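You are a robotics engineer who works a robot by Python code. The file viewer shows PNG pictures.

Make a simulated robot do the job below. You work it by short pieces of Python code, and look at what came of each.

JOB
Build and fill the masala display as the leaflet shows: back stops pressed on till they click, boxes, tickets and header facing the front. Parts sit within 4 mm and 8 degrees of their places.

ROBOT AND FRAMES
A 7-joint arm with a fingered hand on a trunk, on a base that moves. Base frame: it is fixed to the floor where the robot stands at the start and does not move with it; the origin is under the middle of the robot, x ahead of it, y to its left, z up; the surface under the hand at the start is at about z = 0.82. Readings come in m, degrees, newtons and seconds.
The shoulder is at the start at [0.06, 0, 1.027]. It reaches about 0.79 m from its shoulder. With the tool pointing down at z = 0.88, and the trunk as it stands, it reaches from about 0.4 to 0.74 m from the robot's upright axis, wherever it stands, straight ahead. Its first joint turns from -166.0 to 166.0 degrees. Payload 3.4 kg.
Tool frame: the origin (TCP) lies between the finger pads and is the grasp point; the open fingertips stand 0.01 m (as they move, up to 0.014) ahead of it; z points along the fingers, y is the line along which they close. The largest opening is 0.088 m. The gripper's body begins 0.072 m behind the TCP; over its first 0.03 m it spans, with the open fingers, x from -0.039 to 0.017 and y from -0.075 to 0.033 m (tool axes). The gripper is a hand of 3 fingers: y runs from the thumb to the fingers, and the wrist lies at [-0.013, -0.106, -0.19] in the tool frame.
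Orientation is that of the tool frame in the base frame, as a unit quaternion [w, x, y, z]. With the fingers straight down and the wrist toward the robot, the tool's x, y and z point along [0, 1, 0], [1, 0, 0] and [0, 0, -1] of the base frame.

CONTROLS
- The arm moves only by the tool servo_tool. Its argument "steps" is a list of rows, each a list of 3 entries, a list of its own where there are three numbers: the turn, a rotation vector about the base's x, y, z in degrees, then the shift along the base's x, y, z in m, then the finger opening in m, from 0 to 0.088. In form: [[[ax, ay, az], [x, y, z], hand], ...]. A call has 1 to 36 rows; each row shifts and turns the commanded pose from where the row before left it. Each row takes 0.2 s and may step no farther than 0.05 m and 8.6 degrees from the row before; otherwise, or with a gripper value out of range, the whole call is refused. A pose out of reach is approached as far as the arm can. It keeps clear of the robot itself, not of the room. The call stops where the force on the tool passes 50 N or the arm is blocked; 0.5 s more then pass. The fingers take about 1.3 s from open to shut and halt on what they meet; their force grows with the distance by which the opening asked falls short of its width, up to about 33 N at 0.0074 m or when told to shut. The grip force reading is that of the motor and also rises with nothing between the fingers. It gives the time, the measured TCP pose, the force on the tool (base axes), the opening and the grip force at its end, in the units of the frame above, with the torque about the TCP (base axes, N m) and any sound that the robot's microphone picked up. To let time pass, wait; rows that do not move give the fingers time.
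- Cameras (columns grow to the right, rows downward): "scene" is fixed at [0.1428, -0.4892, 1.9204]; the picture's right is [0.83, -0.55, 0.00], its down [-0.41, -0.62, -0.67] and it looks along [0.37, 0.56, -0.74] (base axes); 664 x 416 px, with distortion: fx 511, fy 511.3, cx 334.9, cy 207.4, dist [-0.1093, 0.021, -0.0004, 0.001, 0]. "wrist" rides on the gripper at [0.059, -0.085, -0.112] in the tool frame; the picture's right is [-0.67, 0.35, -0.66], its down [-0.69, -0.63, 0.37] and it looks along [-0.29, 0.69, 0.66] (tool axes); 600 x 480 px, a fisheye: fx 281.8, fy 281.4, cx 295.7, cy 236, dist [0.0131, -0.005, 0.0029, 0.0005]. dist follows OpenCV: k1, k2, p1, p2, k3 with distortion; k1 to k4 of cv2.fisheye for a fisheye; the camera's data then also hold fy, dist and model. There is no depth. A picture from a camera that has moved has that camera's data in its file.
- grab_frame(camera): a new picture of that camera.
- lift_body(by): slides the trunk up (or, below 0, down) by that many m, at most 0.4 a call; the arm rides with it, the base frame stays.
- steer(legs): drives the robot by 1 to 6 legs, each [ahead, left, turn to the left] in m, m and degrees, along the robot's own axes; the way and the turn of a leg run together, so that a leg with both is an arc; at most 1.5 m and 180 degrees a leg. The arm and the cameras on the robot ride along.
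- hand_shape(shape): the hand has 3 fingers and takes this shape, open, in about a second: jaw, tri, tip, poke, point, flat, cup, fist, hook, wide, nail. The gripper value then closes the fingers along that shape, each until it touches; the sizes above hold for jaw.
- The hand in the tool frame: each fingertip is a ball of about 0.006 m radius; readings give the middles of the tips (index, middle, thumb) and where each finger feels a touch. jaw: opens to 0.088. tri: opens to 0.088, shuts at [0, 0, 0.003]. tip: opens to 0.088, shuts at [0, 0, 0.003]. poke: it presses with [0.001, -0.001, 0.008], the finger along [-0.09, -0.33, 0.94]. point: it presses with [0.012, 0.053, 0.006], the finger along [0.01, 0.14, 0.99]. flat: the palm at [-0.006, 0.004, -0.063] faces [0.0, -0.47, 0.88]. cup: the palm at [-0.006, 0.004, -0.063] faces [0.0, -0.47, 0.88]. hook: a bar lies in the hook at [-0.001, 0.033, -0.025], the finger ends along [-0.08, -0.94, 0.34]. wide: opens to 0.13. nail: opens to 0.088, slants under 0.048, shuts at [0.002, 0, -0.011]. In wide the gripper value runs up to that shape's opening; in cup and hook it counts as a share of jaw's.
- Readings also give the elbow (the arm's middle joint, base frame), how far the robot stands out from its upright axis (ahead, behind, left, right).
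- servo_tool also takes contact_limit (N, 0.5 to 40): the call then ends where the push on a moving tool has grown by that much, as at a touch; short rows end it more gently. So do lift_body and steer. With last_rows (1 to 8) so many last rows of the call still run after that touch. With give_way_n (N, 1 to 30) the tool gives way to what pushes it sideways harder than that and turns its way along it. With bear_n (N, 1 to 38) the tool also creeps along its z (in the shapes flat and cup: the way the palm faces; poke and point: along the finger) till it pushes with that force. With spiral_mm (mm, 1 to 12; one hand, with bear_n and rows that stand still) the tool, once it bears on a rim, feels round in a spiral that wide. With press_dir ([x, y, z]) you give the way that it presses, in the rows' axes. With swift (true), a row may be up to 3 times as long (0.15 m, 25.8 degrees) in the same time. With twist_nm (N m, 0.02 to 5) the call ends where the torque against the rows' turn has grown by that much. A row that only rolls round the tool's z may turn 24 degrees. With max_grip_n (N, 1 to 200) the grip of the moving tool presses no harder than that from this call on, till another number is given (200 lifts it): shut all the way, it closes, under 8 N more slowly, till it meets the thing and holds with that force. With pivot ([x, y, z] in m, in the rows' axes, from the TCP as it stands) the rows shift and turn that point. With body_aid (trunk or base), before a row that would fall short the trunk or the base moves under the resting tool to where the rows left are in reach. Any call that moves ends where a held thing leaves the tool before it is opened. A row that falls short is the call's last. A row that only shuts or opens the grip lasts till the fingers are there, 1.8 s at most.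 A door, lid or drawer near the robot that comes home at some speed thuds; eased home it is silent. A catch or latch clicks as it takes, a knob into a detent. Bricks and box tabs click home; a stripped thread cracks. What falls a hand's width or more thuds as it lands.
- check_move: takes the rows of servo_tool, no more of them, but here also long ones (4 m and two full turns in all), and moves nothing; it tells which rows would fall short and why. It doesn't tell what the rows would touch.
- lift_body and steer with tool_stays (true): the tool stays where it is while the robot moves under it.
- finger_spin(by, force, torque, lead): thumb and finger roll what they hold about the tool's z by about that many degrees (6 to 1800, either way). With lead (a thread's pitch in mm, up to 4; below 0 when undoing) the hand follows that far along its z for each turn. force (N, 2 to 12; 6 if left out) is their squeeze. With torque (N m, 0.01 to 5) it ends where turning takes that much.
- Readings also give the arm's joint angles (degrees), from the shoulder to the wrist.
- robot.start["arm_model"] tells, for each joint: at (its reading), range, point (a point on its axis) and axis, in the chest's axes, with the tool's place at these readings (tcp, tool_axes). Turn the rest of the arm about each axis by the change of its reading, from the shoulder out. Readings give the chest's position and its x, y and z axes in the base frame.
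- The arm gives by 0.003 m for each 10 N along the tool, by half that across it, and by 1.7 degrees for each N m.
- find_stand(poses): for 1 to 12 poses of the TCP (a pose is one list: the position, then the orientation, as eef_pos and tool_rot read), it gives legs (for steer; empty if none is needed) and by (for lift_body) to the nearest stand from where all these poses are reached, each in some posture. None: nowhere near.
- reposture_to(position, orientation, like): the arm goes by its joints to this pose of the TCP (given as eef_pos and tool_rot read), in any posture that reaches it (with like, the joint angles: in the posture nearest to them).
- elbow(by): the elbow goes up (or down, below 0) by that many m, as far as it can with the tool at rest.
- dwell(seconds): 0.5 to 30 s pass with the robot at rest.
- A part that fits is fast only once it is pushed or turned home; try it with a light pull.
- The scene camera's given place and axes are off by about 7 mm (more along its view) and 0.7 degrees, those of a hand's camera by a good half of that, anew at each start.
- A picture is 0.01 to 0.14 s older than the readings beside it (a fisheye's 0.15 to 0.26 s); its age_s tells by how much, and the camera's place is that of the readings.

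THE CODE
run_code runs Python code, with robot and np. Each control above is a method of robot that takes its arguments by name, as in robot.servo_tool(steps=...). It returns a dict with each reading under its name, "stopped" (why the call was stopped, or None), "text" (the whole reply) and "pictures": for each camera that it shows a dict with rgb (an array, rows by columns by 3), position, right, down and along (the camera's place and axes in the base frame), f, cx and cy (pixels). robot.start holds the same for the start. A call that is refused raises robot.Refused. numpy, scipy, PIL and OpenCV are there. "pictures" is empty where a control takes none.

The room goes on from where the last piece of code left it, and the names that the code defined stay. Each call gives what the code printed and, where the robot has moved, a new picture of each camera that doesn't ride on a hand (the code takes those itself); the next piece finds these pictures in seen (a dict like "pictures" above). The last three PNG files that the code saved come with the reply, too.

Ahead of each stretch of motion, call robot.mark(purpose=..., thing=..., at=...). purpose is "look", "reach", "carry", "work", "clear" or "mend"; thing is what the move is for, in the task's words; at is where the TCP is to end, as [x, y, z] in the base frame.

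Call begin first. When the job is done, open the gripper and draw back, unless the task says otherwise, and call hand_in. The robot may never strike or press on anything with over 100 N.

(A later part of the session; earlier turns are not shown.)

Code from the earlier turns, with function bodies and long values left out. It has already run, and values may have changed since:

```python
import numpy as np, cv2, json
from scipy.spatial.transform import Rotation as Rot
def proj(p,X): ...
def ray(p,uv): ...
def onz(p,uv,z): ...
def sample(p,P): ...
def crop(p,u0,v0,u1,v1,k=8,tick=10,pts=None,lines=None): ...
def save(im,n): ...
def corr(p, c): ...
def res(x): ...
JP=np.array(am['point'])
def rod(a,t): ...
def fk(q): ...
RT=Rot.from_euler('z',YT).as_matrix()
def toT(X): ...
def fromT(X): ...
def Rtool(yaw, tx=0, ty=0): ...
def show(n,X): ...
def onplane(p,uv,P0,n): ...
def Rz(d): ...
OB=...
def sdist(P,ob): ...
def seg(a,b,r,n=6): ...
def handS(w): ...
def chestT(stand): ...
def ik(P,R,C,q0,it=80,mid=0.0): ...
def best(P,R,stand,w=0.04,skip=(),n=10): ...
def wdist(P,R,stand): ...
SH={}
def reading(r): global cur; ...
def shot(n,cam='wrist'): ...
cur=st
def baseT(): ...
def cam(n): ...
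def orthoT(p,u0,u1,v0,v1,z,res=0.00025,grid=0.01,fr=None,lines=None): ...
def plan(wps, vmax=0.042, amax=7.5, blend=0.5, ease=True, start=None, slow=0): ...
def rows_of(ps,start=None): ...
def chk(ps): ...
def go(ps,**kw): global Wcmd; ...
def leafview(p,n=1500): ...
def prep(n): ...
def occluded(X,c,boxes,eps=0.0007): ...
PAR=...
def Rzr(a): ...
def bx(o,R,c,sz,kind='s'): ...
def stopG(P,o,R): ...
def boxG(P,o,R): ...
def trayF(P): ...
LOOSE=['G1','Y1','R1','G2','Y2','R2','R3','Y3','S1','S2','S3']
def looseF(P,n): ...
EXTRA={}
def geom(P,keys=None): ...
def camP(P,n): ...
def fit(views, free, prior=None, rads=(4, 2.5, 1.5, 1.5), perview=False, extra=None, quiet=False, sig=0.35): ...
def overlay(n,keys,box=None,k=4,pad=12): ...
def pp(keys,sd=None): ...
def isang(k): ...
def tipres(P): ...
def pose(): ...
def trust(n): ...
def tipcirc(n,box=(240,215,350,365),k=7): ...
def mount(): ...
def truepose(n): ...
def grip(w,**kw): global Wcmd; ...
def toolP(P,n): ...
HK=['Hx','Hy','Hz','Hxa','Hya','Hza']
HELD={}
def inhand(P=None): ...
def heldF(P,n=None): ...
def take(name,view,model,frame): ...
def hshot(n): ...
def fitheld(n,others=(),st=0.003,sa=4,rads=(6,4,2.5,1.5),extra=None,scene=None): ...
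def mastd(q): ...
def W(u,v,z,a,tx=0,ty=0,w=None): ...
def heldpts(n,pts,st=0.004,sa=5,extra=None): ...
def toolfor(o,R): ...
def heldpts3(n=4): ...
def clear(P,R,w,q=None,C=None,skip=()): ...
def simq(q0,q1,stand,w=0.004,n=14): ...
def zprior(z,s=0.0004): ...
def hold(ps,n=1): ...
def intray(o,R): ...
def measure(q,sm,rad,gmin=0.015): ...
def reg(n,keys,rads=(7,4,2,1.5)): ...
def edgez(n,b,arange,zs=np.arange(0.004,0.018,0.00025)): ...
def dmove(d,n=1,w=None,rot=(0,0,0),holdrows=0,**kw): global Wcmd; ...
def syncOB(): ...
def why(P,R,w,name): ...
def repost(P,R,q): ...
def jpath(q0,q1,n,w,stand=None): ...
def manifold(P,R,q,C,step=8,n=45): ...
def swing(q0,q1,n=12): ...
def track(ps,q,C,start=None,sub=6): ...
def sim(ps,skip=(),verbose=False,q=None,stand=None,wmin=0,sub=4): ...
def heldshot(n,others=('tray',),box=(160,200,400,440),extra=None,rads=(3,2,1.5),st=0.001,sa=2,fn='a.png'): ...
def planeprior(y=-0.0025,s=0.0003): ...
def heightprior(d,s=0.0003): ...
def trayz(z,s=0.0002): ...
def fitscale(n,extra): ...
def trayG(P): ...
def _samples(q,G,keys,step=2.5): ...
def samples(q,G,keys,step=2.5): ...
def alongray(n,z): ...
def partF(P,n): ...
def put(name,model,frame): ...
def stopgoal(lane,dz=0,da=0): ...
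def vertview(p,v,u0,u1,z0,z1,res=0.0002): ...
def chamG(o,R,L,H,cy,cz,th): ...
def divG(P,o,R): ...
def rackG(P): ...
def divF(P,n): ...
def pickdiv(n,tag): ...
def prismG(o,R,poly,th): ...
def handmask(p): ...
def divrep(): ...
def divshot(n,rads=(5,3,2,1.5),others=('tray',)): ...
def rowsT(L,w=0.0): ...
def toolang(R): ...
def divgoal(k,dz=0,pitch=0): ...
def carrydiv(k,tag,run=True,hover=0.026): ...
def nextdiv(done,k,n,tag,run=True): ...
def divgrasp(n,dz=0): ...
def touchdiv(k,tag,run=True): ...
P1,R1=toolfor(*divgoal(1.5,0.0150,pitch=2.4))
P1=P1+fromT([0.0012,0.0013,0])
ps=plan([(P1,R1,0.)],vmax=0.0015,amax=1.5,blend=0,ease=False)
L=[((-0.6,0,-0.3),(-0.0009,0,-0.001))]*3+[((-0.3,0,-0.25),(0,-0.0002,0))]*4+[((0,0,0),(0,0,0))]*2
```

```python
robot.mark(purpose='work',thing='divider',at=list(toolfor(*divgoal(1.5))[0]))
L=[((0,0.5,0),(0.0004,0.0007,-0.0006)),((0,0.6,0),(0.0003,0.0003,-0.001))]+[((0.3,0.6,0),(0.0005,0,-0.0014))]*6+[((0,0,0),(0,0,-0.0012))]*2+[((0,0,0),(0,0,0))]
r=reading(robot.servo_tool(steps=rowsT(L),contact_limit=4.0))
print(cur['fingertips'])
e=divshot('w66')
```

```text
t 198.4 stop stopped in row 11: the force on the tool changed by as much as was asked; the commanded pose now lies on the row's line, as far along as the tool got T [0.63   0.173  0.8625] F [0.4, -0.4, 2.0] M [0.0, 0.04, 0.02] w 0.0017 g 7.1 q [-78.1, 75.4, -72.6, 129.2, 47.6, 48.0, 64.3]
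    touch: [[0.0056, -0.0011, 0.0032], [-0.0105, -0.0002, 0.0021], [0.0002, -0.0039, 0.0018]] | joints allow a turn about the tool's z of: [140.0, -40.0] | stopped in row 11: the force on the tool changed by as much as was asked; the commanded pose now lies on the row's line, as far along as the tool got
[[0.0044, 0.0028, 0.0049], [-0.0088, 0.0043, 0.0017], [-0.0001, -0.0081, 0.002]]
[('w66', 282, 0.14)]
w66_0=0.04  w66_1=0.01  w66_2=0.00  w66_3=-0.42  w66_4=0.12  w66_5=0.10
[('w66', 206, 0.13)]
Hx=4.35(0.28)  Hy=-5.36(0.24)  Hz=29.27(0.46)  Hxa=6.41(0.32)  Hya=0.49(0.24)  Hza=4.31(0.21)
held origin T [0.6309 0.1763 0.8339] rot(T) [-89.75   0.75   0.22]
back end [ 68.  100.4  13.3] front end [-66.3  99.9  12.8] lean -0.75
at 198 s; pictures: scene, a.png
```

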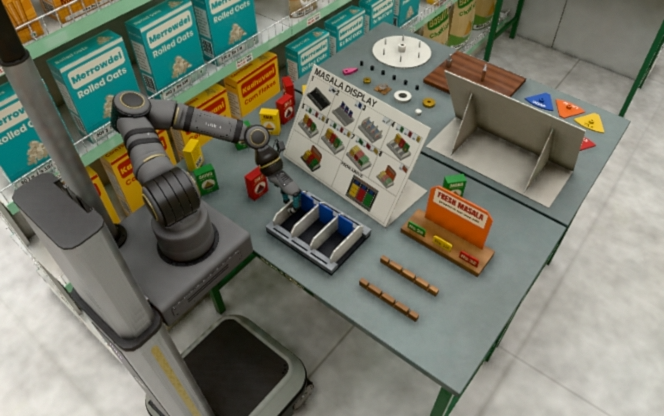

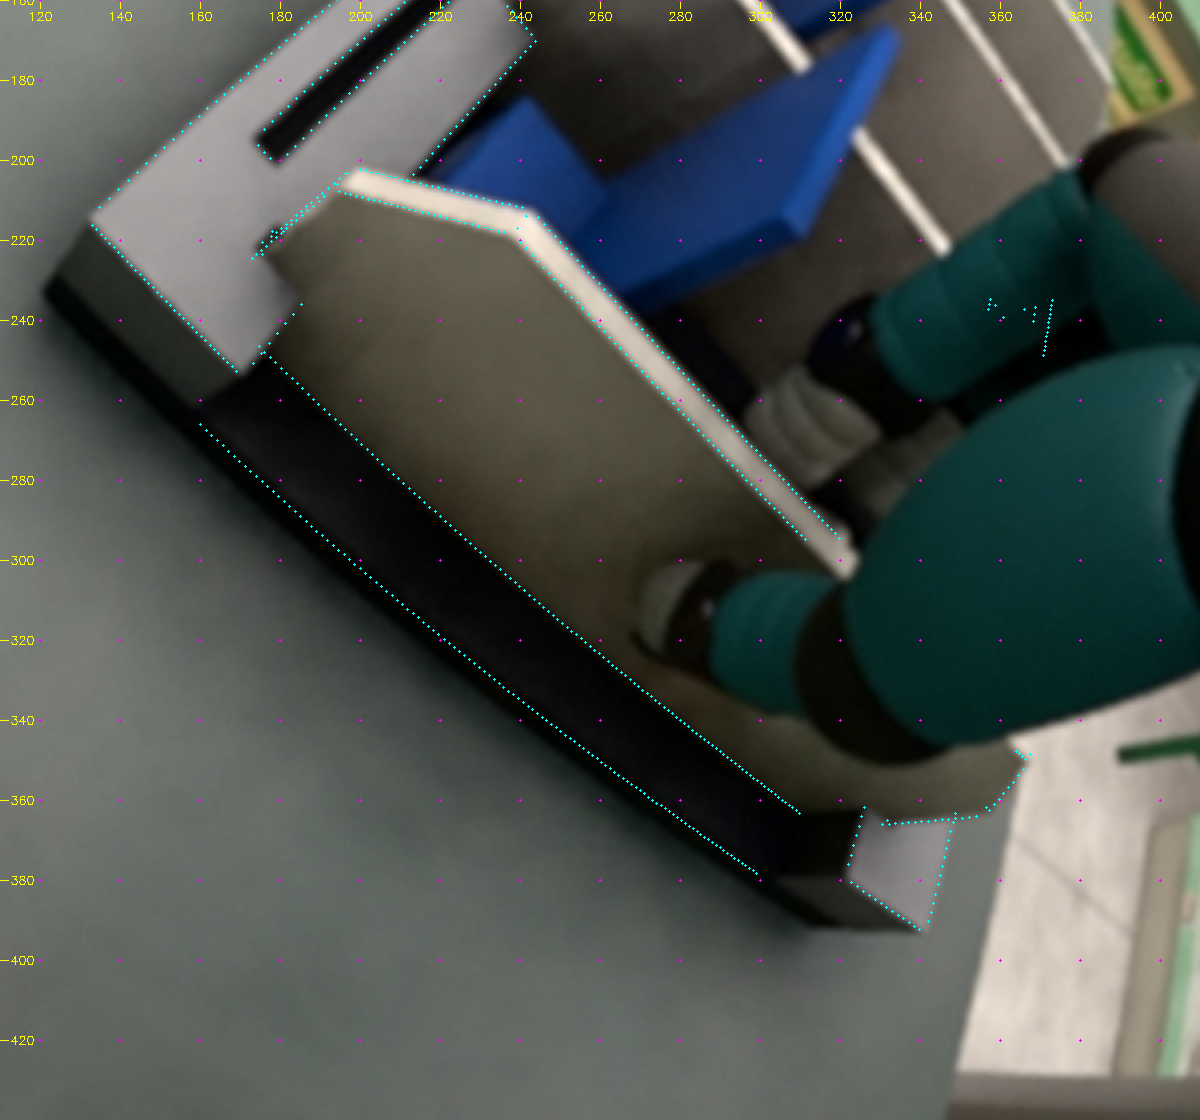

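```python
print([ (n,SH[n]['r']['time_s']) for n in SH])
shot('s66','scene')
save(crop(SH['s66'],160,60,340,230,6,20),'a.png'); save(crop(SH['s66'],380,160,520,300,7,20),'b.png')
```

```text
[('w0', 0.0), ('s0', 0.0), ('w1', 1.9), ('s1', 1.9), ('w2', 3.3), ('s2', 3.3), ('w3', 5.8), ('s3', 5.8), ('w4', 7.6), ('s4', 7.6), ('w5', 9.4), ('w5b', 9.4), ('s5', 9.4), ('w6', 11.3), ('w6b', 11.3), ('w7', 14.2), ('w8', 16.5), ('w9', 22.4), ('s9', 22.4), ('w10', 23.6), ('s10', 23.6), ('w11', 25.7), ('s11', 25.7), ('w12', 28.1), ('w13', 37.3), ('s13', 37.3), ('w14', 39.8), ('w15', 42.1), ('w16', 49.3), ('w17', 53.9), ('w18', 55.4), ('s18', 55.4), ('w19', 56.9), ('w20', 58.5), ('w21', 59.6), ('w22', 62.2), ('w23', 64.6), ('w24', 74.5), ('s24', 74.5), ('w25', 77.4), ('w26', 79.2), ('w27', 86.5), ('w28', 88.3), ('w29', 89.9), ('w30', 92.7), ('s30', 94.9), ('w31', 100.8), ('s31', 100.8), ('w32a', 103.2), ('w32b', 105.5), ('w33', 110.1), ('s33', 110.1), ('w34', 111.0), ('w35', 112.2), ('w36', 112.7), ('w37', 113.7), ('w38', 114.4), ('w39', 116.1), ('w40', 117.7), ('w41', 120.0), ('w42', 121.6), ('w43', 124.8), ('w44', 126.3), ('w45', 128.8), ('w46a', 131.1), ('w46b', 133.1), ('w47', 138.4), ('w48', 140.8), ('w49', 144.0), ('w50', 148.2), ('w51a', 150.5), ('w51b', 152.3), ('w52', 158.3), ('w53', 160.7), ('w54', 162.4), ('w55', 164.9), ('w56', 167.3), ('w57', 170.8), ('w58', 175.9), ('w59a', 178.2), ('w59b', 180.2), ('w60', 186.0), ('w61', 188.2), ('w62', 190.2), ('w63', 192.4), ('w64', 193.8), ('w65', 195.8), ('w66', 198.4)]
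at 198 s; pictures: a.png, b.png
```

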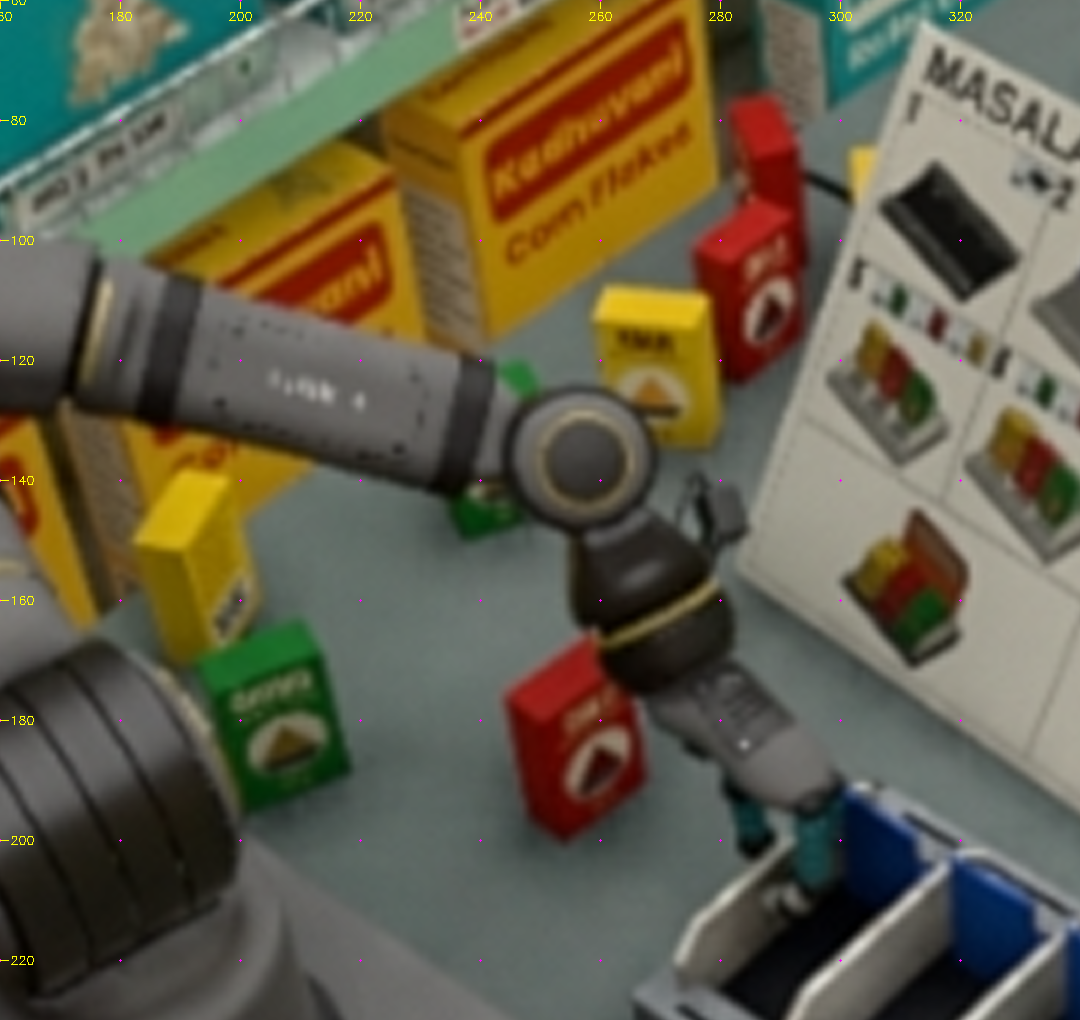

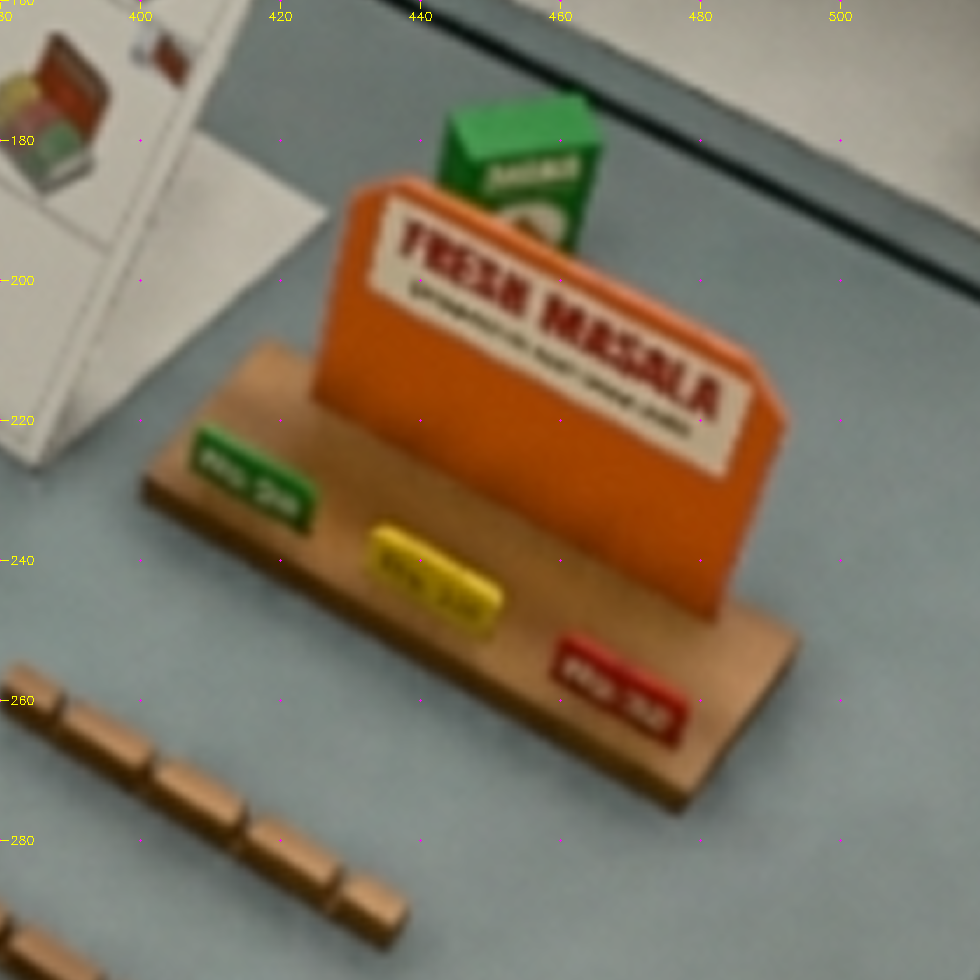

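```python
def facepic(n,name,s,res=0.0004):
    q=camP(PAR,n); o,R=looseF(PAR,name)
    ys=np.arange(0.034,-0.034,-res)*(-s); zs=np.arange(0.09,-0.006,-res)
    X=o+R[:,0]*s*PAR['bt']/2+ys[None,:,None]*R[:,1]+zs[:,None,None]*R[:,2]
    return sample(q,X)
def bestviews(name,s,k=3):
    o,R=looseF(PAR,name); c=o+R[:,0]*s*PAR['bt']/2+[0,0,0.042]; L=[]
    for n in SH:
        if SH[n]['r']['time_s']>100 and n!='s66': continue
        q=camP(PAR,n); d=q['position']-c; dist=np.linalg.norm(d); cs=d@R[:,0]*s/dist
        if -d@q['along']/dist<0.35: continue
        uv=proj(q,c); H_,W_=q['rgb'].shape[:2]
        if not(10<uv[0]<W_-10 and 10<uv[1]<H_-10) or cs<0.08: continue
        L.append((cs*q['f']/dist,n))
    return [n for _,n in sorted(L)[::-1][:k]]
rows=[]
for name in LOOSE:
    row=[]
    for s in (-1,1):
        vs=bestviews(name,s,4)
        for i in range(4):
            im=facepic(vs[i],name,s).copy() if i<len(vs) else np.zeros((240,170,3),np.uint8)
            im=cv2.resize(im,(128,180)); cv2.putText(im,'%s %s %s'%(name,'-x' if s<0 else '+x',vs[i] if i<len(vs) else ''),(2,12),0,0.4,(255,255,255),1); row.append(im)
    rows.append(np.concatenate(row,1))
save(np.concatenate(rows,0),'a.png')
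```

```text
at 198 s; pictures: a.png
```

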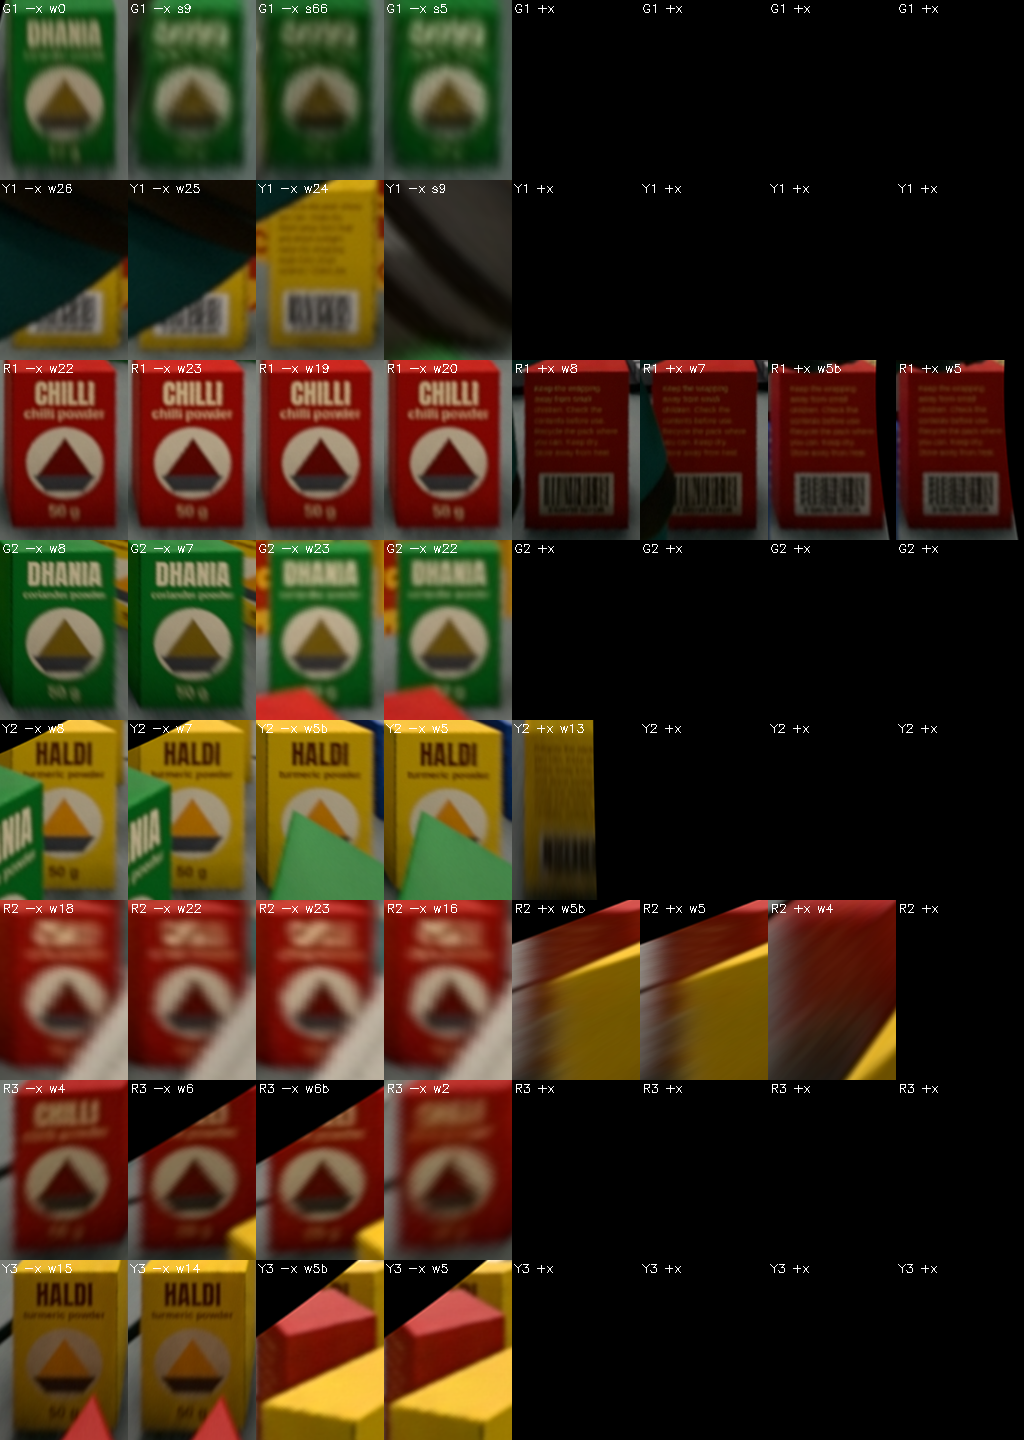

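```python
PAR['Y1a']-=np.pi
C=chestT(baseT()); print('shoulder',toT(C[0]+C[1]@JP[1]),'dmax',np.linalg.norm(fk([0,0,0,2,0,0,0])[2][5]-JP[1]),baseT())
ROWA=[0.0161,-0.0130,-0.0421]; LANE={'Y':1,'R':0,'G':-1}
def boxgoal(row,lane,lean=0,dz=0,da=0,db=0):
    # lean: top toward the robot, pivoting on the front bottom edge
    o,R=trayF(PAR); Rl=Rot.from_euler('y',-lean,degrees=True).as_matrix(); e=np.array([-PAR['bt']/2,0,0])
    c=np.array([ROWA[row]+da,lane*PAR['pitch']+db,0.0105+dz])+e-Rl@e
    return o+R@c,R@Rl
def graspin(psi,tx,ty,depth=0.008):
    # tool pose in the box frame
    Rt=RT.T@Rtool(psi,tx,ty); return np.array([0,0,PAR['bh']-depth])-Rt@np.array([-0.002,-0.0005,0.0025]),Rt
def toolon(frame,g): return frame[0]+frame[1]@g[0],frame[1]@g[1]
st=baseT()
for name in LOOSE:
    s=name+': '
    for psi in (0,180,-90,90):
        s+=' | %4d:'%psi
        for ty in (-40,-20,0,20,40):
            P,R=toolon(looseF(PAR,name),graspin(psi,0,ty)); s+=' %.2f'%wdist(P,R,st)
    print(s)
for row in range(3):
  for lane in (1,0,-1):
    s='r%d l%2d'%(row,lane)
    for psi in (0,180,-90,90):
        s+=' | %4d:'%psi
        for ty in (-40,-20,0,20,40):
            P,R=toolon(boxgoal(row,lane,lean=(0 if abs(psi)==90 else (3 if row==0 else 10))),graspin(psi,0,ty)); s+=' %.2f'%wdist(P,R,st)
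    print(s)
```

```text
shoulder [0.3438 0.2344 1.1122] dmax 0.5721008873953094 (np.float64(0.2849377047461566), np.float64(0.23575562435282876), -0.05000000000000071, 1.1119)
G1:  |    0: 0.17 0.18 0.21 0.26 0.31 |  180: 0.45 0.41 0.39 0.38 0.38 |  -90: 0.39 0.32 0.26 0.20 0.15 |   90: 0.28 0.31 0.36 0.41 0.47
Y1:  |    0: 0.56 0.51 0.45 0.41 0.37 |  180: 0.27 0.32 0.38 0.45 0.51 |  -90: 0.48 0.48 0.51 0.53 0.57 |   90: 0.40 0.35 0.31 0.28 0.27
R1:  |    0: 0.18 0.23 0.30 0.36 0.43 |  180: 0.45 0.40 0.34 0.29 0.26 |  -90: 0.28 0.24 0.20 0.19 0.20 |   90: 0.40 0.40 0.41 0.43 0.46
G2:  |    0: 0.34 0.37 0.41 0.46 0.51 |  180: 0.65 0.61 0.57 0.55 0.54 |  -90: 0.55 0.49 0.43 0.37 0.33 |   90: 0.48 0.52 0.56 0.61 0.66
Y2:  |    0: 0.47 0.46 0.47 0.48 0.50 |  180: 0.69 0.68 0.67 0.68 0.68 |  -90: 0.69 0.63 0.56 0.50 0.45 |   90: 0.48 0.53 0.60 0.66 0.72
R2:  |    0: 0.51 0.56 0.63 0.69 0.75 |  180: 0.79 0.74 0.68 0.62 0.58 |  -90: 0.60 0.57 0.54 0.52 0.51 |   90: 0.72 0.73 0.75 0.77 0.80
R3:  |    0: 0.80 0.74 0.68 0.62 0.58 |  180: 0.71 0.76 0.81 0.86 0.91 |  -90: 0.89 0.86 0.83 0.80 0.79 |   90: 0.60 0.62 0.66 0.70 0.74
Y3:  |    0: 0.79 0.73 0.67 0.60 0.56 |  180: 0.67 0.72 0.77 0.83 0.88 |  -90: 0.86 0.83 0.81 0.79 0.77 |   90: 0.57 0.59 0.63 0.66 0.70
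r0 l 1 |    0: 0.19 0.19 0.21 0.25 0.30 |  180: 0.45 0.42 0.40 0.40 0.40 |  -90: 0.42 0.36 0.29 0.23 0.18 |   90: 0.28 0.32 0.37 0.43 0.48
r0 l 0 |    0: 0.20 0.21 0.25 0.30 0.35 |  180: 0.48 0.45 0.42 0.40 0.40 |  -90: 0.42 0.36 0.30 0.23 0.19 |   90: 0.33 0.36 0.41 0.46 0.51
r0 l-1 |    0: 0.22 0.25 0.30 0.35 0.41 |  180: 0.52 0.48 0.45 0.42 0.41 |  -90: 0.44 0.38 0.32 0.26 0.22 |   90: 0.38 0.41 0.46 0.50 0.55
r1 l 1 |    0: 0.15 0.14 0.16 0.21 0.27 |  180: 0.40 0.36 0.34 0.33 0.34 |  -90: 0.39 0.33 0.26 0.20 0.16 |   90: 0.26 0.29 0.35 0.40 0.46
r1 l 0 |    0: 0.15 0.17 0.21 0.27 0.33 |  180: 0.43 0.40 0.36 0.34 0.34 |  -90: 0.40 0.33 0.27 0.21 0.16 |   90: 0.31 0.34 0.39 0.44 0.49
r1 l-1 |    0: 0.18 0.21 0.27 0.33 0.39 |  180: 0.48 0.43 0.39 0.36 0.35 |  -90: 0.41 0.35 0.29 0.23 0.20 |   90: 0.37 0.40 0.43 0.48 0.53
r2 l 1 |    0: 0.12 0.11 0.14 0.20 0.26 |  180: 0.37 0.34 0.31 0.30 0.32 |  -90: 0.36 0.30 0.23 0.17 0.13 |   90: 0.24 0.27 0.32 0.38 0.43
r2 l 0 |    0: 0.13 0.14 0.20 0.26 0.32 |  180: 0.41 0.37 0.34 0.32 0.32 |  -90: 0.37 0.30 0.24 0.18 0.14 |   90: 0.30 0.33 0.37 0.42 0.46
r2 l-1 |    0: 0.16 0.20 0.26 0.32 0.38 |  180: 0.46 0.41 0.37 0.34 0.33 |  -90: 0.38 0.32 0.26 0.21 0.17 |   90: 0.36 0.38 0.42 0.46 0.50
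at 198 s; pictures: none, as the robot has not moved
```

```python
put('d4',divG,divgoal(1.5))
C=chestT(baseT())
def armgood(P,R,C,seeds=None,w=0.07,skip=()):
    out=[]
    rng=np.random.default_rng(0)
    for s in (seeds or [[a,b,c,d,e,f,g] for a,b,c,d,e,f,g in [(-30,50,-60,120,50,10,15),(0,30,0,90,0,30,0),(30,50,60,120,-50,10,-15),(20,60,0,30,0,30,0),(20,60,0,30,90,30,-90),(20,60,0,30,-90,30,90),(0,30,0,120,0,30,120),(0,30,0,120,0,30,-120)]]):
        q,e=ik(P,R,C,s,it=60)
        if e<5e-4: out.append(q)
    return out
for name,psis in (('Y3',(90,0)),('R3',(0,90)),('R2',(180,0,-90)),('Y2',(90,0,-90))):
    for psi in psis:
        L=[]
        for tx in (-15,-8,0,8,15):
            for ty in range(-55,56,5):
                P,R=toolon(looseF(PAR,name),graspin(psi,tx,ty,0.011)); d=wdist(P,R,st)
                if d>0.560: continue
                w=0.075 if abs(psi)==90 else 0.048
                cl=clear(P,R,w,skip=(name,))[0]
                L.append((round(np.hypot(1.5*tx,ty)),tx,ty,d,cl))
        print(name,psi,sorted(L)[:5])
```

```text
Y3 90 [(34, 15, -25, 0.557, (0.007, 'leaf')), (37, 8, -35, 0.56, (0.015, 'Y2')), (38, 15, -30, 0.552, (0.013, 'Y2')), (42, 8, -40, 0.557, (0.006, 'Y2')), (42, 15, -35, 0.548, (0.005, 'Y2'))]
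Y3 0 [(40, 0, 40, 0.556, (0.018, 'R2')), (42, -8, 40, 0.558, (0.02, 'leaf')), (42, 8, 40, 0.559, (0.013, 'R2')), (45, 0, 45, 0.547, (0.016, 'R2')), (47, -8, 45, 0.548, (0.013, 'leaf'))]
R3 0 [(55, 0, 55, 0.558, (0.0, 'Y3')), (56, 8, 55, 0.56, (0.003, 'Y3'))]
R3 90 [(59, 15, -55, 0.56, (-0.012, 'Y2'))]
R2 180 [(42, -15, 35, 0.548, (0.025, 'Y2')), (42, -8, 40, 0.556, (0.02, 'Y2')), (46, -15, 40, 0.538, (0.02, 'Y2')), (47, -8, 45, 0.547, (0.015, 'Y2')), (50, -15, 45, 0.528, (0.016, 'Y2'))]
R2 0 [(25, 0, -25, 0.548, (0.008, 'leaf')), (28, -8, -25, 0.549, (0.031, 'Y2')), (28, 8, -25, 0.552, (-0.016, 'leaf')), (30, 0, -30, 0.534, (0.014, 'leaf')), (32, -8, -30, 0.533, (0.027, 'Y2'))]
R2 -90 [(0, 0, 0, 0.543, (0.013, 'Y2')), (5, 0, -5, 0.549, (0.013, 'Y2')), (5, 0, 5, 0.536, (0.013, 'Y2')), (10, 0, -10, 0.556, (0.013, 'Y2')), (10, 0, 10, 0.531, (0.013, 'Y2'))]
Y2 90 [(15, 0, -15, 0.55, (0.011, 'leaf')), (16, -8, -10, 0.556, (0.033, 'leaf')), (19, -8, -15, 0.539, (0.032, 'G2')), (20, 0, -20, 0.535, (0.016, 'leaf')), (23, -8, -20, 0.523, (0.03, 'G2'))]
Y2 0 [(0, 0, 0, 0.466, (0.01, 'R2')), (5, 0, -5, 0.464, (0.011, 'R2')), (5, 0, 5, 0.468, (0.01, 'R2')), (10, 0, -10, 0.463, (0.012, 'R2')), (10, 0, 10, 0.471, (0.009, 'R2'))]
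Y2 -90 [(0, 0, 0, 0.56, (0.029, 'R2')), (5, 0, 5, 0.544, (0.029, 'R2')), (10, 0, 10, 0.528, (0.029, 'R2')), (12, -8, 0, 0.558, (0.029, 'R2')), (13, -8, 5, 0.54, (0.029, 'R2'))]
at 198 s; pictures: none, as the robot has not moved
```

```python
save(crop(SH['s66'],120,200,320,416,5,20),'a.png'); save(crop(SH['s66'],380,290,560,416,6,20),'b.png')
q=camP(PAR,'s66'); print(toT(q['position']))
print(toT(onz(q,np.array([461,391.]),PAR['tz'])))
```

```text
[-0.009  -0.5062  1.9153]
[ 0.4887 -0.4528  0.8209]
at 198 s; pictures: a.png, b.png
```

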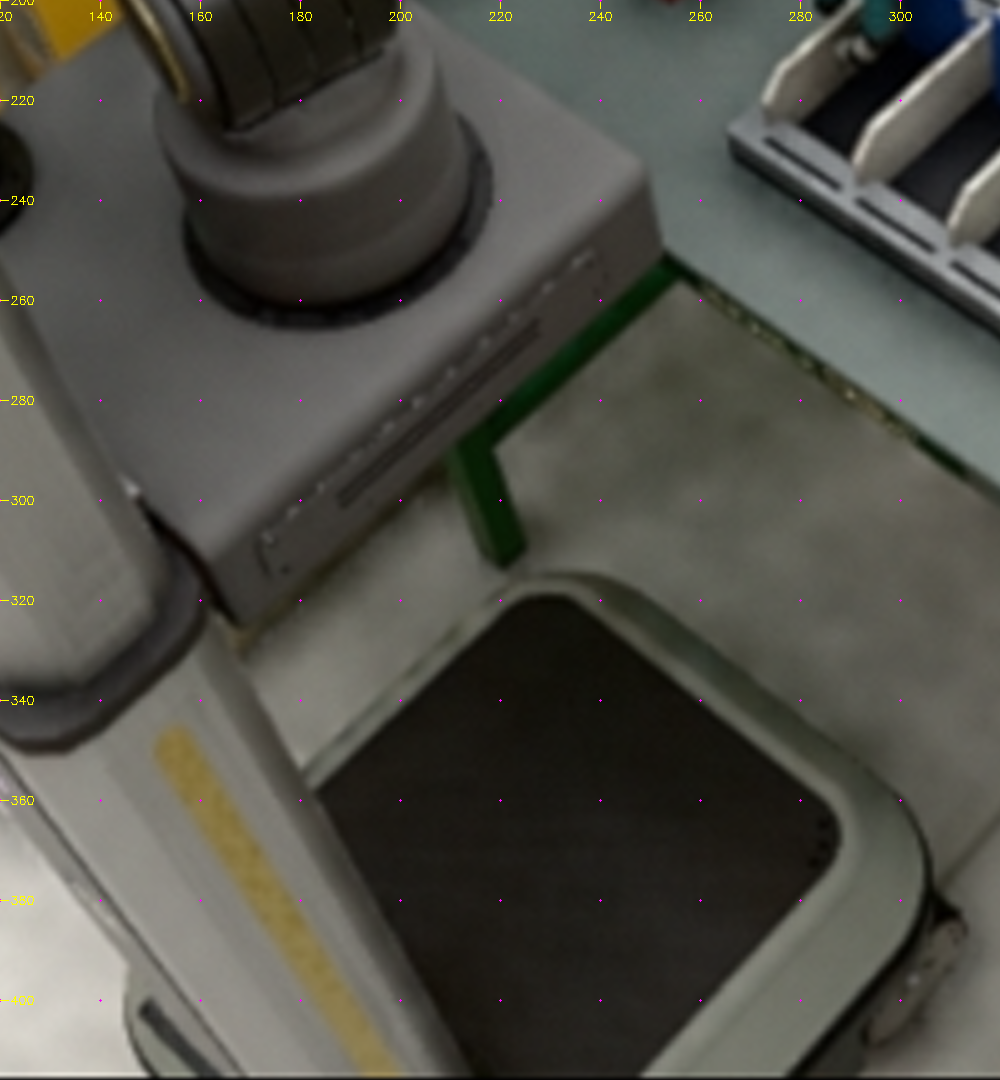

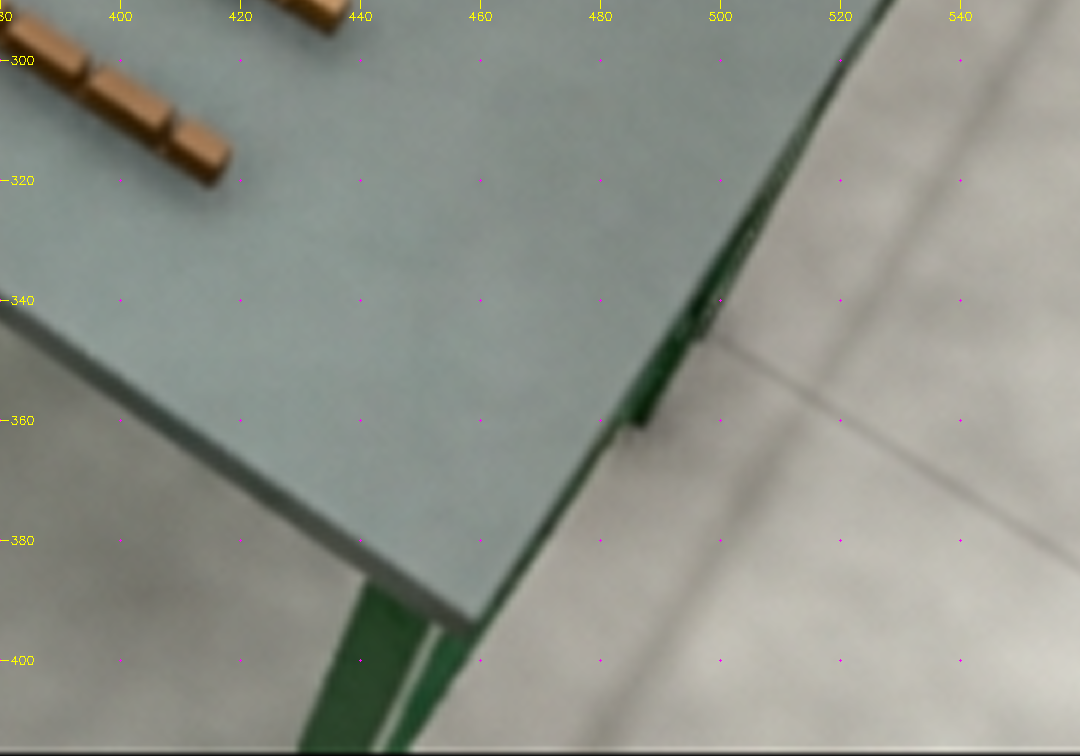

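```python
q=camP(PAR,'s66')
def onT(q,uv,axis,val):
    v=toT(ray(q,np.array(uv,float))); p=toT(q['position']); return p+v*(val-p[axis])/v[axis]
for z in (0.82,0.84,0.86,0.88,0.90): print(z,'plate FR top',np.round(onT(q,(248.5,232),2,z),3),'BR top',np.round(onT(q,(162,312),2,z),3),'ring near',np.round(onT(q,(184,265),2,z),3), 'ring L/R',np.round((onT(q,(157,246),2,z)+onT(q,(218.5,236),2,z))/2,3))
t=onT(q,(248.5,232),0,0.457); print(t, onT(q,(253,250),0,0.457))
print('table corner',onT(q,(459.5,394),2,PAR['tz']),'table edge',onT(q,(527,290),2,PAR['tz']))
print('left leg foot',onT(q,(220.5,313),2,0),onT(q,(225,309),2,0),'right far leg foot',onT(q,(487,361),2,0))
for z in (0.1,0.2,0.3): print(z,[np.round(onT(q,uv,2,z),3)[:2] for uv in ((182,354),(222,317),(245,317),(290,353),(305,375),(290,402))])
```

```text
0.82 plate FR top [0.516 0.23  0.82 ] BR top [0.202 0.218 0.82 ] ring near [0.33  0.284 0.82 ] ring L/R [0.389 0.338 0.82 ]
0.84 plate FR top [0.506 0.216 0.84 ] BR top [0.199 0.205 0.84 ] ring near [0.324 0.27  0.84 ] ring L/R [0.382 0.322 0.84 ]
0.86 plate FR top [0.497 0.203 0.86 ] BR top [0.195 0.192 0.86 ] ring near [0.318 0.255 0.86 ] ring L/R [0.374 0.307 0.86 ]
0.88 plate FR top [0.487 0.189 0.88 ] BR top [0.191 0.179 0.88 ] ring near [0.312 0.241 0.88 ] ring L/R [0.367 0.291 0.88 ]
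0.9 plate FR top [0.478 0.176 0.9  ] BR top [0.187 0.166 0.9  ] ring near [0.305 0.226 0.9  ] ring L/R [0.36  0.276 0.9  ]
[0.457 0.147 0.943] [0.457  0.1444 0.8715]
table corner [ 0.4807 -0.4537  0.8209] table edge [ 0.82   -0.4534  0.8209]
left leg foot [0.5199 0.5606 0.    ] [0.5457 0.5598 0.    ] right far leg foot [ 1.0338 -0.4326  0.    ]
0.1 [array([0.273, 0.489]), array([0.484, 0.487]), array([0.543, 0.415]), array([0.541, 0.17 ]), array([0.51 , 0.068]), array([0.399, 0.043])]
0.2 [array([0.258, 0.434]), array([0.456, 0.432]), array([0.512, 0.364]), array([0.511, 0.133]), array([0.482, 0.036]), array([0.376, 0.013])]
0.3 [array([0.242, 0.379]), array([0.429, 0.377]), array([0.482, 0.313]), array([0.481, 0.096]), array([0.453, 0.005]), array([ 0.354, -0.018])]
at 198 s; pictures: none, as the robot has not moved
```

```python
import copy
ZT=PAR['tz']
def boxOB(fr): return boxG(PAR,*fr)[0][:3]
def segs_pick(name,g,w,start,via=(),zc=0.965,hov=0.04):
    P0,R0=start; Pg,Rg=toolon(looseF(PAR,name),g); Ph=Pg+[0,0,hov]
    up=np.r_[P0[:2],zc-0.01]; wps=[(up,R0,None)]
    pts=[toT(up)]+[np.r_[v,zc] if len(v)==2 else np.array(v) for v in via]+[np.r_[toT(Ph)[:2],zc]]
    L=np.r_[0,np.cumsum(np.linalg.norm(np.diff(np.array(pts),axis=0),axis=1))]; L/=L[-1]
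    a0=toolang(R0); a1=toolang(Rg)
    for p,f in zip(pts[1:],L[1:]):
        wps.append((fromT(p),Rtool(*(a0+(a1-a0)*f)),w))
    wps.append((Ph,Rg,w))
    p1=plan(wps,vmax=0.036,amax=7.5,blend=0.45,start=start)
    p2=plan([(Pg,Rg,w)],vmax=0.008,blend=0,ease=False,start=(Ph,Rg))
    return p1,[(a,b,w) for a,b,c in p2]
def segs_carry(start,hover,via=(),zc=1.0,w=0.0):
    P0,R0=start; Ph,Rh=hover
    up=np.r_[P0[:2],max(zc-0.03,P0[2]+0.02)]; wps=[(up,R0,w)]
    pts=[toT(up)]+[np.r_[v,zc] if len(v)==2 else np.array(v) for v in via]+[np.r_[toT(Ph)[:2],zc]]
    L=np.r_[0,np.cumsum(np.linalg.norm(np.diff(np.array(pts),axis=0),axis=1))]; L/=L[-1]
    a0=toolang(R0); a1=toolang(Rh)
    for p,f in zip(pts[1:],L[1:]): wps.append((fromT(p),Rtool(*(a0+(a1-a0)*f)),w))
    wps.append((Ph,Rh,w))
    return plan(wps,vmax=0.034,amax=7.0,blend=0.45,start=start)
def chain(tasks,q,start,stand,verbose=False):
    sOB=dict(OB); sEX=dict(EXTRA); sH=dict(HELD); sP={k:PAR[k] for k in HK}
    try:
        for t in tasks:
            if 'stand' in t:
                C0=chestT(stand); stand=t['stand']; C1=chestT(stand); start=(start[0]+[0,0,0.05],start[1]); q=track([(start[0],start[1],0)],q,C0)[-1][0]
                start=(start[0]+C1[0]-C0[0],start[1]); print('== stand',stand)
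            n=t['n']; g=graspin(*t['g']); side=abs(t['g'][0])==90; wb=0.0552 if side else 0.0276; print('--',n,t['g'])
            EXTRA.pop('H',None)
            p1,p2=segs_pick(n,g,wb+0.018,start,t.get('via',()),t.get('zc',0.965))
            q=sim(p1,q=q,stand=stand,sub=3,verbose=verbose); q=sim(p2,q=q,stand=stand,sub=2)
            OB.pop(n); HELD.update(model=boxG,R0=g[1].T); PAR.update(zip(HK,list(-g[0]@g[1])+[0,0,0])); EXTRA['H']=None
            fr=boxgoal(t['row'],LANE[n[0]],t.get('lean',0)); hv=toolon(boxgoal(t['row'],LANE[n[0]],t.get('lean',0),dz=0.056,da=-0.005),g); pl=toolon(fr,g)
            p3=segs_carry(p2[-1][:2],hv,t.get('cvia',()),t.get('czc',1.005),w=wb-0.002)
            p3=[(a,b,wb-0.002) for a,b,c in p3]
            q=sim(p3[1:],q=q,stand=stand,sub=3,verbose=verbose)
            p4=[(a,b,wb+0.002) for a,b,c in plan([(pl[0],pl[1],0)],vmax=0.015,start=hv)]
            EXTRA.pop('H'); q=sim(p4,q=q,stand=stand,sub=2)
            OB[n+'p']=boxOB(boxgoal(t['row'],LANE[n[0]])); start=pl
    finally:
        OB.clear(); OB.update(sOB); EXTRA.clear(); EXTRA.update(sEX); HELD.update(sH); PAR.update(sP)
    return q,start
VIA=[(0.76,0.40)]
T0=[dict(n='R2',g=(-90,0,0,0.012),row=0,via=VIA,cvia=VIA),
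    dict(n='Y2',g=(0,0,30,0.010),row=0,lean=6,via=[(0.74,0.38)],cvia=[(0.76,0.38)]),
    dict(n='G2',g=(0,0,10,0.009),row=0,lean=5),
    dict(n='G1',g=(-90,0,0,0.012),row=1),
    dict(n='Y1',g=(90,0,0,0.012),row=1),
    dict(n='R3',g=(0,3,35,0.010),row=1,lean=11,stand=(0.35,0.245,0,1.1119),via=[(0.78,0.42)],cvia=[(0.80,0.42)],zc=0.98),
    dict(n='Y3',g=(90,5,-20,0.012),row=2,via=[(0.78,0.42)],cvia=[(0.80,0.44)]),
    dict(n='R1',g=(0,3,30,0.010),row=2,lean=10)]
q,stt=chain(T0,cur['joint angles'],pose(),baseT())
```

```text
-- R2 (-90, 0, 0, 0.012)
sim rows 18 err 0.0001 q [-48.  70. -53.  53.  47.  39.   6.] mast 0.05 lim j4 16 dq 12 min|q6| 38 min|q2| 61 clear [(0.007, 'd4'), (0.02, 'p3'), (0.024, 'R2'), (0.028, 'Y2')]
sim rows 6 err 0.0 q [-47.  74. -51.  53.  48.  35.   6.] mast 0.114 lim j2 44 dq 1 min|q6| 35 min|q2| 71 clear [(0.004, 'R2'), (0.014, 'Y2'), (0.021, 'Y3')]
sim rows 21 err 0.0002 q [-67.  58. -90. 133.  38.  39.  46.] mast 0.048 lim j4 14 dq 12 min|q6| 36 min|q2| 55 clear [(0.001, 'H-Y2'), (0.007, 'H-p2'), (0.017, 'H-p1'), (0.017, 'H-p3')]
sim rows 6 err 0.0001 q [-61.  60. -77. 132.  44.  31.  48.] mast 0.106 lim j4 14 dq 3 min|q6| 31 min|q2| 58 clear [(0.006, 'p1'), (0.008, 'p2'), (0.011, 'p3')]
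-- Y2 (0, 0, 30, 0.01)
sim rows 20 err 0.0002 q [ 23.  64.  55.  79. -15.  27.  -9.] mast 0.064 lim j4 6 dq 42 min|q6| 0 min|q2| 9 clear [(-0.0, 'R2p'), (0.016, 'p2'), (0.023, 'Y2'), (0.025, 'leaf')]
sim rows 6 err 0.0 q [ 22.  69.  54.  78. -17.  24. -11.] mast 0.114 lim j2 49 dq 1 min|q6| 24 min|q2| 65 clear [(0.006, 'Y2'), (0.007, 'leaf'), (0.049, 'G2')]
sim rows 16 err 0.0002 q [129.  59.  84. 141. -18.  24. -29.] mast 0.114 lim j4 6 dq 11 min|q6| 14 min|q2| 41 clear [(0.008, 'H-p3'), (0.011, 'H-R2p'), (0.017, 'H-p2'), (0.022, 'H-d3')]
sim rows 6 err 0.0002 q [120.  63.  71. 139. -23.  16. -33.] mast 0.114 lim j4 6 dq 3 min|q6| 16 min|q2| 59 clear [(-0.001, 'p3'), (0.017, 'R2p'), (0.027, 'p2')]
-- G2 (0, 0, 10, 0.009)
sim rows 14 err 0.0002 q [ 26.  58.  64.  95. -29.  33. -27.] mast 0.114 lim j4 6 dq 11 min|q6| 16 min|q2| 49 clear [(-0.0, 'Y2p'), (0.022, 'p3'), (0.025, 'R2p'), (0.026, 'G2')]
sim rows 6 err 0.0 q [ 24.  62.  60.  95. -32.  29. -28.] mast 0.114 lim j4 52 dq 1 min|q6| 29 min|q2| 59 clear [(0.006, 'G2'), (0.067, 'table'), (0.1, 'leaf')]
sim rows 19 err 0.0002 q [129.  52.  82. 127. -26.  27. -35.] mast 0.114 lim j4 12 dq 10 min|q6| 24 min|q2| 42 clear [(0.003, 'H-Y2p'), (0.006, 'H-R2p'), (0.008, 'H-p1'), (0.016, 'H-p2')]
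sim rows 6 err 0.0001 q [121.  56.  71. 127. -30.  19. -37.] mast 0.114 lim j4 20 dq 3 min|q6| 19 min|q2| 53 clear [(0.001, 'p1'), (0.024, 'R2p'), (0.029, 'p2')]
-- G1 (-90, 0, 0, 0.012)
sim rows 16 err 0.067 q [ 81.  -7. 146. 142. -53.  44. 129.] mast 0.081 lim j3 1 dq 41 min|q6| 11 min|q2| 2 clear [(0.003, 'G2p'), (0.024, 'G1'), (0.024, 'p1'), (0.026, 'R2p')]
sim rows 6 err 0.0001 q [ 81. -18. 146. 141. -54.  34. 136.] mast 0.054 lim j3 1 dq 2 min|q6| 34 min|q2| 9 clear [(0.004, 'G1'), (0.065, 'table'), (0.081, 'Y1'), (0.083, 'R1')]
sim rows 17 err 0.0278 q [ 95.  17.  74. 135. -74.  52. 121.] mast 0.09 lim j4 1 dq 16 min|q6| 38 min|q2| 3 clear [(0.007, 'H-G2p'), (0.01, 'H-R1'), (0.011, 'H-R2p'), (0.016, 'H-Y2p')]
sim rows 6 err 0.0002 q [ 81.  31.  59. 134. -90.  57. 134.] mast 0.114 lim j4 12 dq 4 min|q6| 53 min|q2| 19 clear [(0.004, 'G2p'), (0.006, 'R2p'), (0.029, 'd1'), (0.038, 'p1')]
-- Y1 (90, 0, 0, 0.012)
sim rows 19 err 0.0291 q [ 87. -18. 143. 130. -63.  11.  96.] mast 0.066 lim j4 1 dq 21 min|q6| 11 min|q2| 1 clear [(-0.0, 'G1p'), (0.004, 'G2p'), (0.024, 'Y1'), (0.028, 'R2p')]
sim rows 6 err 0.0002 q [ 72. -35. 127. 130. -67.  -3. 110.] mast 0.018 lim j3 6 dq 4 min|q6| 0 min|q2| 20 clear [(0.004, 'Y1'), (0.065, 'table'), (0.09, 'shelf')]
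sim rows 17 err 0.0107 q [103.  86.  95. 121. -48.  81. -74.] mast 0.072 lim j3 1 dq 19 min|q6| 4 min|q2| 2 clear [(0.007, 'H-Y2p'), (0.012, 'H-R1'), (0.012, 'H-R2p'), (0.022, 'H-d3')]
sim rows 6 err 0.0001 q [102.  89.  87. 120. -55.  77. -77.] mast 0.114 lim j4 26 dq 2 min|q6| 77 min|q2| 86 clear [(0.004, 'Y2p'), (0.01, 'R2p'), (0.03, 'd3'), (0.038, 'p3')]
== stand (0.35, 0.245, 0, 1.1119)
-- R3 (0, 3, 35, 0.01)
sim rows 21 err 0.0002 q [-52.  66. -39.  63.   2.  17.  93.] mast 0.114 lim j4 15 dq 24 min|q6| 0 min|q2| 22 clear [(0.024, 'R3'), (0.036, 'Y3'), (0.044, 'Y2p'), (0.058, 'p3')]
sim rows 6 err 0.0001 q [-52.  72. -40.  61.   3.  14.  96.] mast 0.114 lim j2 46 dq 1 min|q6| 14 min|q2| 67 clear [(0.007, 'R3'), (0.011, 'Y3'), (0.065, 'table'), (0.078, 'shelf')]
sim rows 23 err 0.0528 q [ -67.  -23. -146.  134. -131.  -64.   73.] mast 0.062 lim j3 1 dq 36 min|q6| 1 min|q2| 1 clear [(0.007, 'H-R2p'), (0.008, 'H-Y1p'), (0.011, 'H-G1p'), (0.011, 'H-Y2p')]
sim rows 6 err 0.0001 q [ -66.  -38. -146.  132. -135.  -53.   69.] mast 0.114 lim j3 1 dq 3 min|q6| 53 min|q2| 24 clear [(-0.001, 'R2p'), (0.015, 'G1p'), (0.015, 'G2p')]
-- Y3 (90, 5, -20, 0.012)
sim rows 22 err 0.0343 q [-163.  -83. -100.   66.   74.  -44. -170.] mast 0.114 lim j1 1 dq 48 min|q6| 6 min|q2| 4 clear [(0.0, 'R3p'), (0.016, 'R2p'), (0.019, 'leaf'), (0.021, 'Y3')]
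sim rows 6 err 0.0053 q [-163.  -83. -108.   68.   72.  -37. -164.] mast 0.114 lim j1 1 dq 1 min|q6| 37 min|q2| 83 clear [(0.004, 'Y3'), (0.004, 'leaf'), (0.062, 'table')]
sim rows 22 err 0.2289 q [-101.  -83.  -63.  146.  107.  -93. -171.] mast 0.114 lim j1 1 dq 25 min|q6| 23 min|q2| 58 clear [(0.006, 'H-Y1p'), (0.012, 'H-R3p'), (0.017, 'H-Y2p'), (0.022, 'H-d3')]
sim rows 6 err 0.2316 q [ -74.  -23. -132.  140.   21.   55. -171.] mast 0.114 lim j2 1 dq 127 min|q6| 55 min|q2| 23 clear [(0.005, 'Y1p'), (0.009, 'R3p'), (0.027, 'd3'), (0.034, 'Y2p')]
-- R1 (0, 3, 30, 0.01)
sim rows 11 err 0.0002 q [-121.  -37. -127.  125.   13.   60.  -89.] mast 0.114 lim j7 1 dq 14 min|q6| 56 min|q2| 6 clear [(-0.003, 'Y3p'), (0.005, 'Y1p'), (0.024, 'R1'), (0.03, 'R3p')]
sim rows 6 err 0.0001 q [-126.  -44. -132.  124.    9.   55.  -90.] mast 0.114 lim j3 15 dq 1 min|q6| 55 min|q2| 38 clear [(0.007, 'R1'), (0.065, 'table'), (0.076, 'Y2p')]
sim rows 17 err 0.0002 q [ -59.  -17. -144.  138.   48.   64. -111.] mast 0.114 lim j3 3 dq 9 min|q6| 57 min|q2| 7 clear [(-0.001, 'H-Y1p'), (-0.0, 'H-Y3p'), (0.002, 'H-Y2p'), (0.007, 'H-R3p')]
sim rows 6 err 0.0002 q [ -61.  -32. -146.  136.   45.   52. -116.] mast 0.114 lim j3 1 dq 3 min|q6| 52 min|q2| 19 clear [(-0.002, 'R3p'), (0.017, 'G1p'), (0.025, 'Y3p')]
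at 198 s; pictures: none, as the robot has not moved
```

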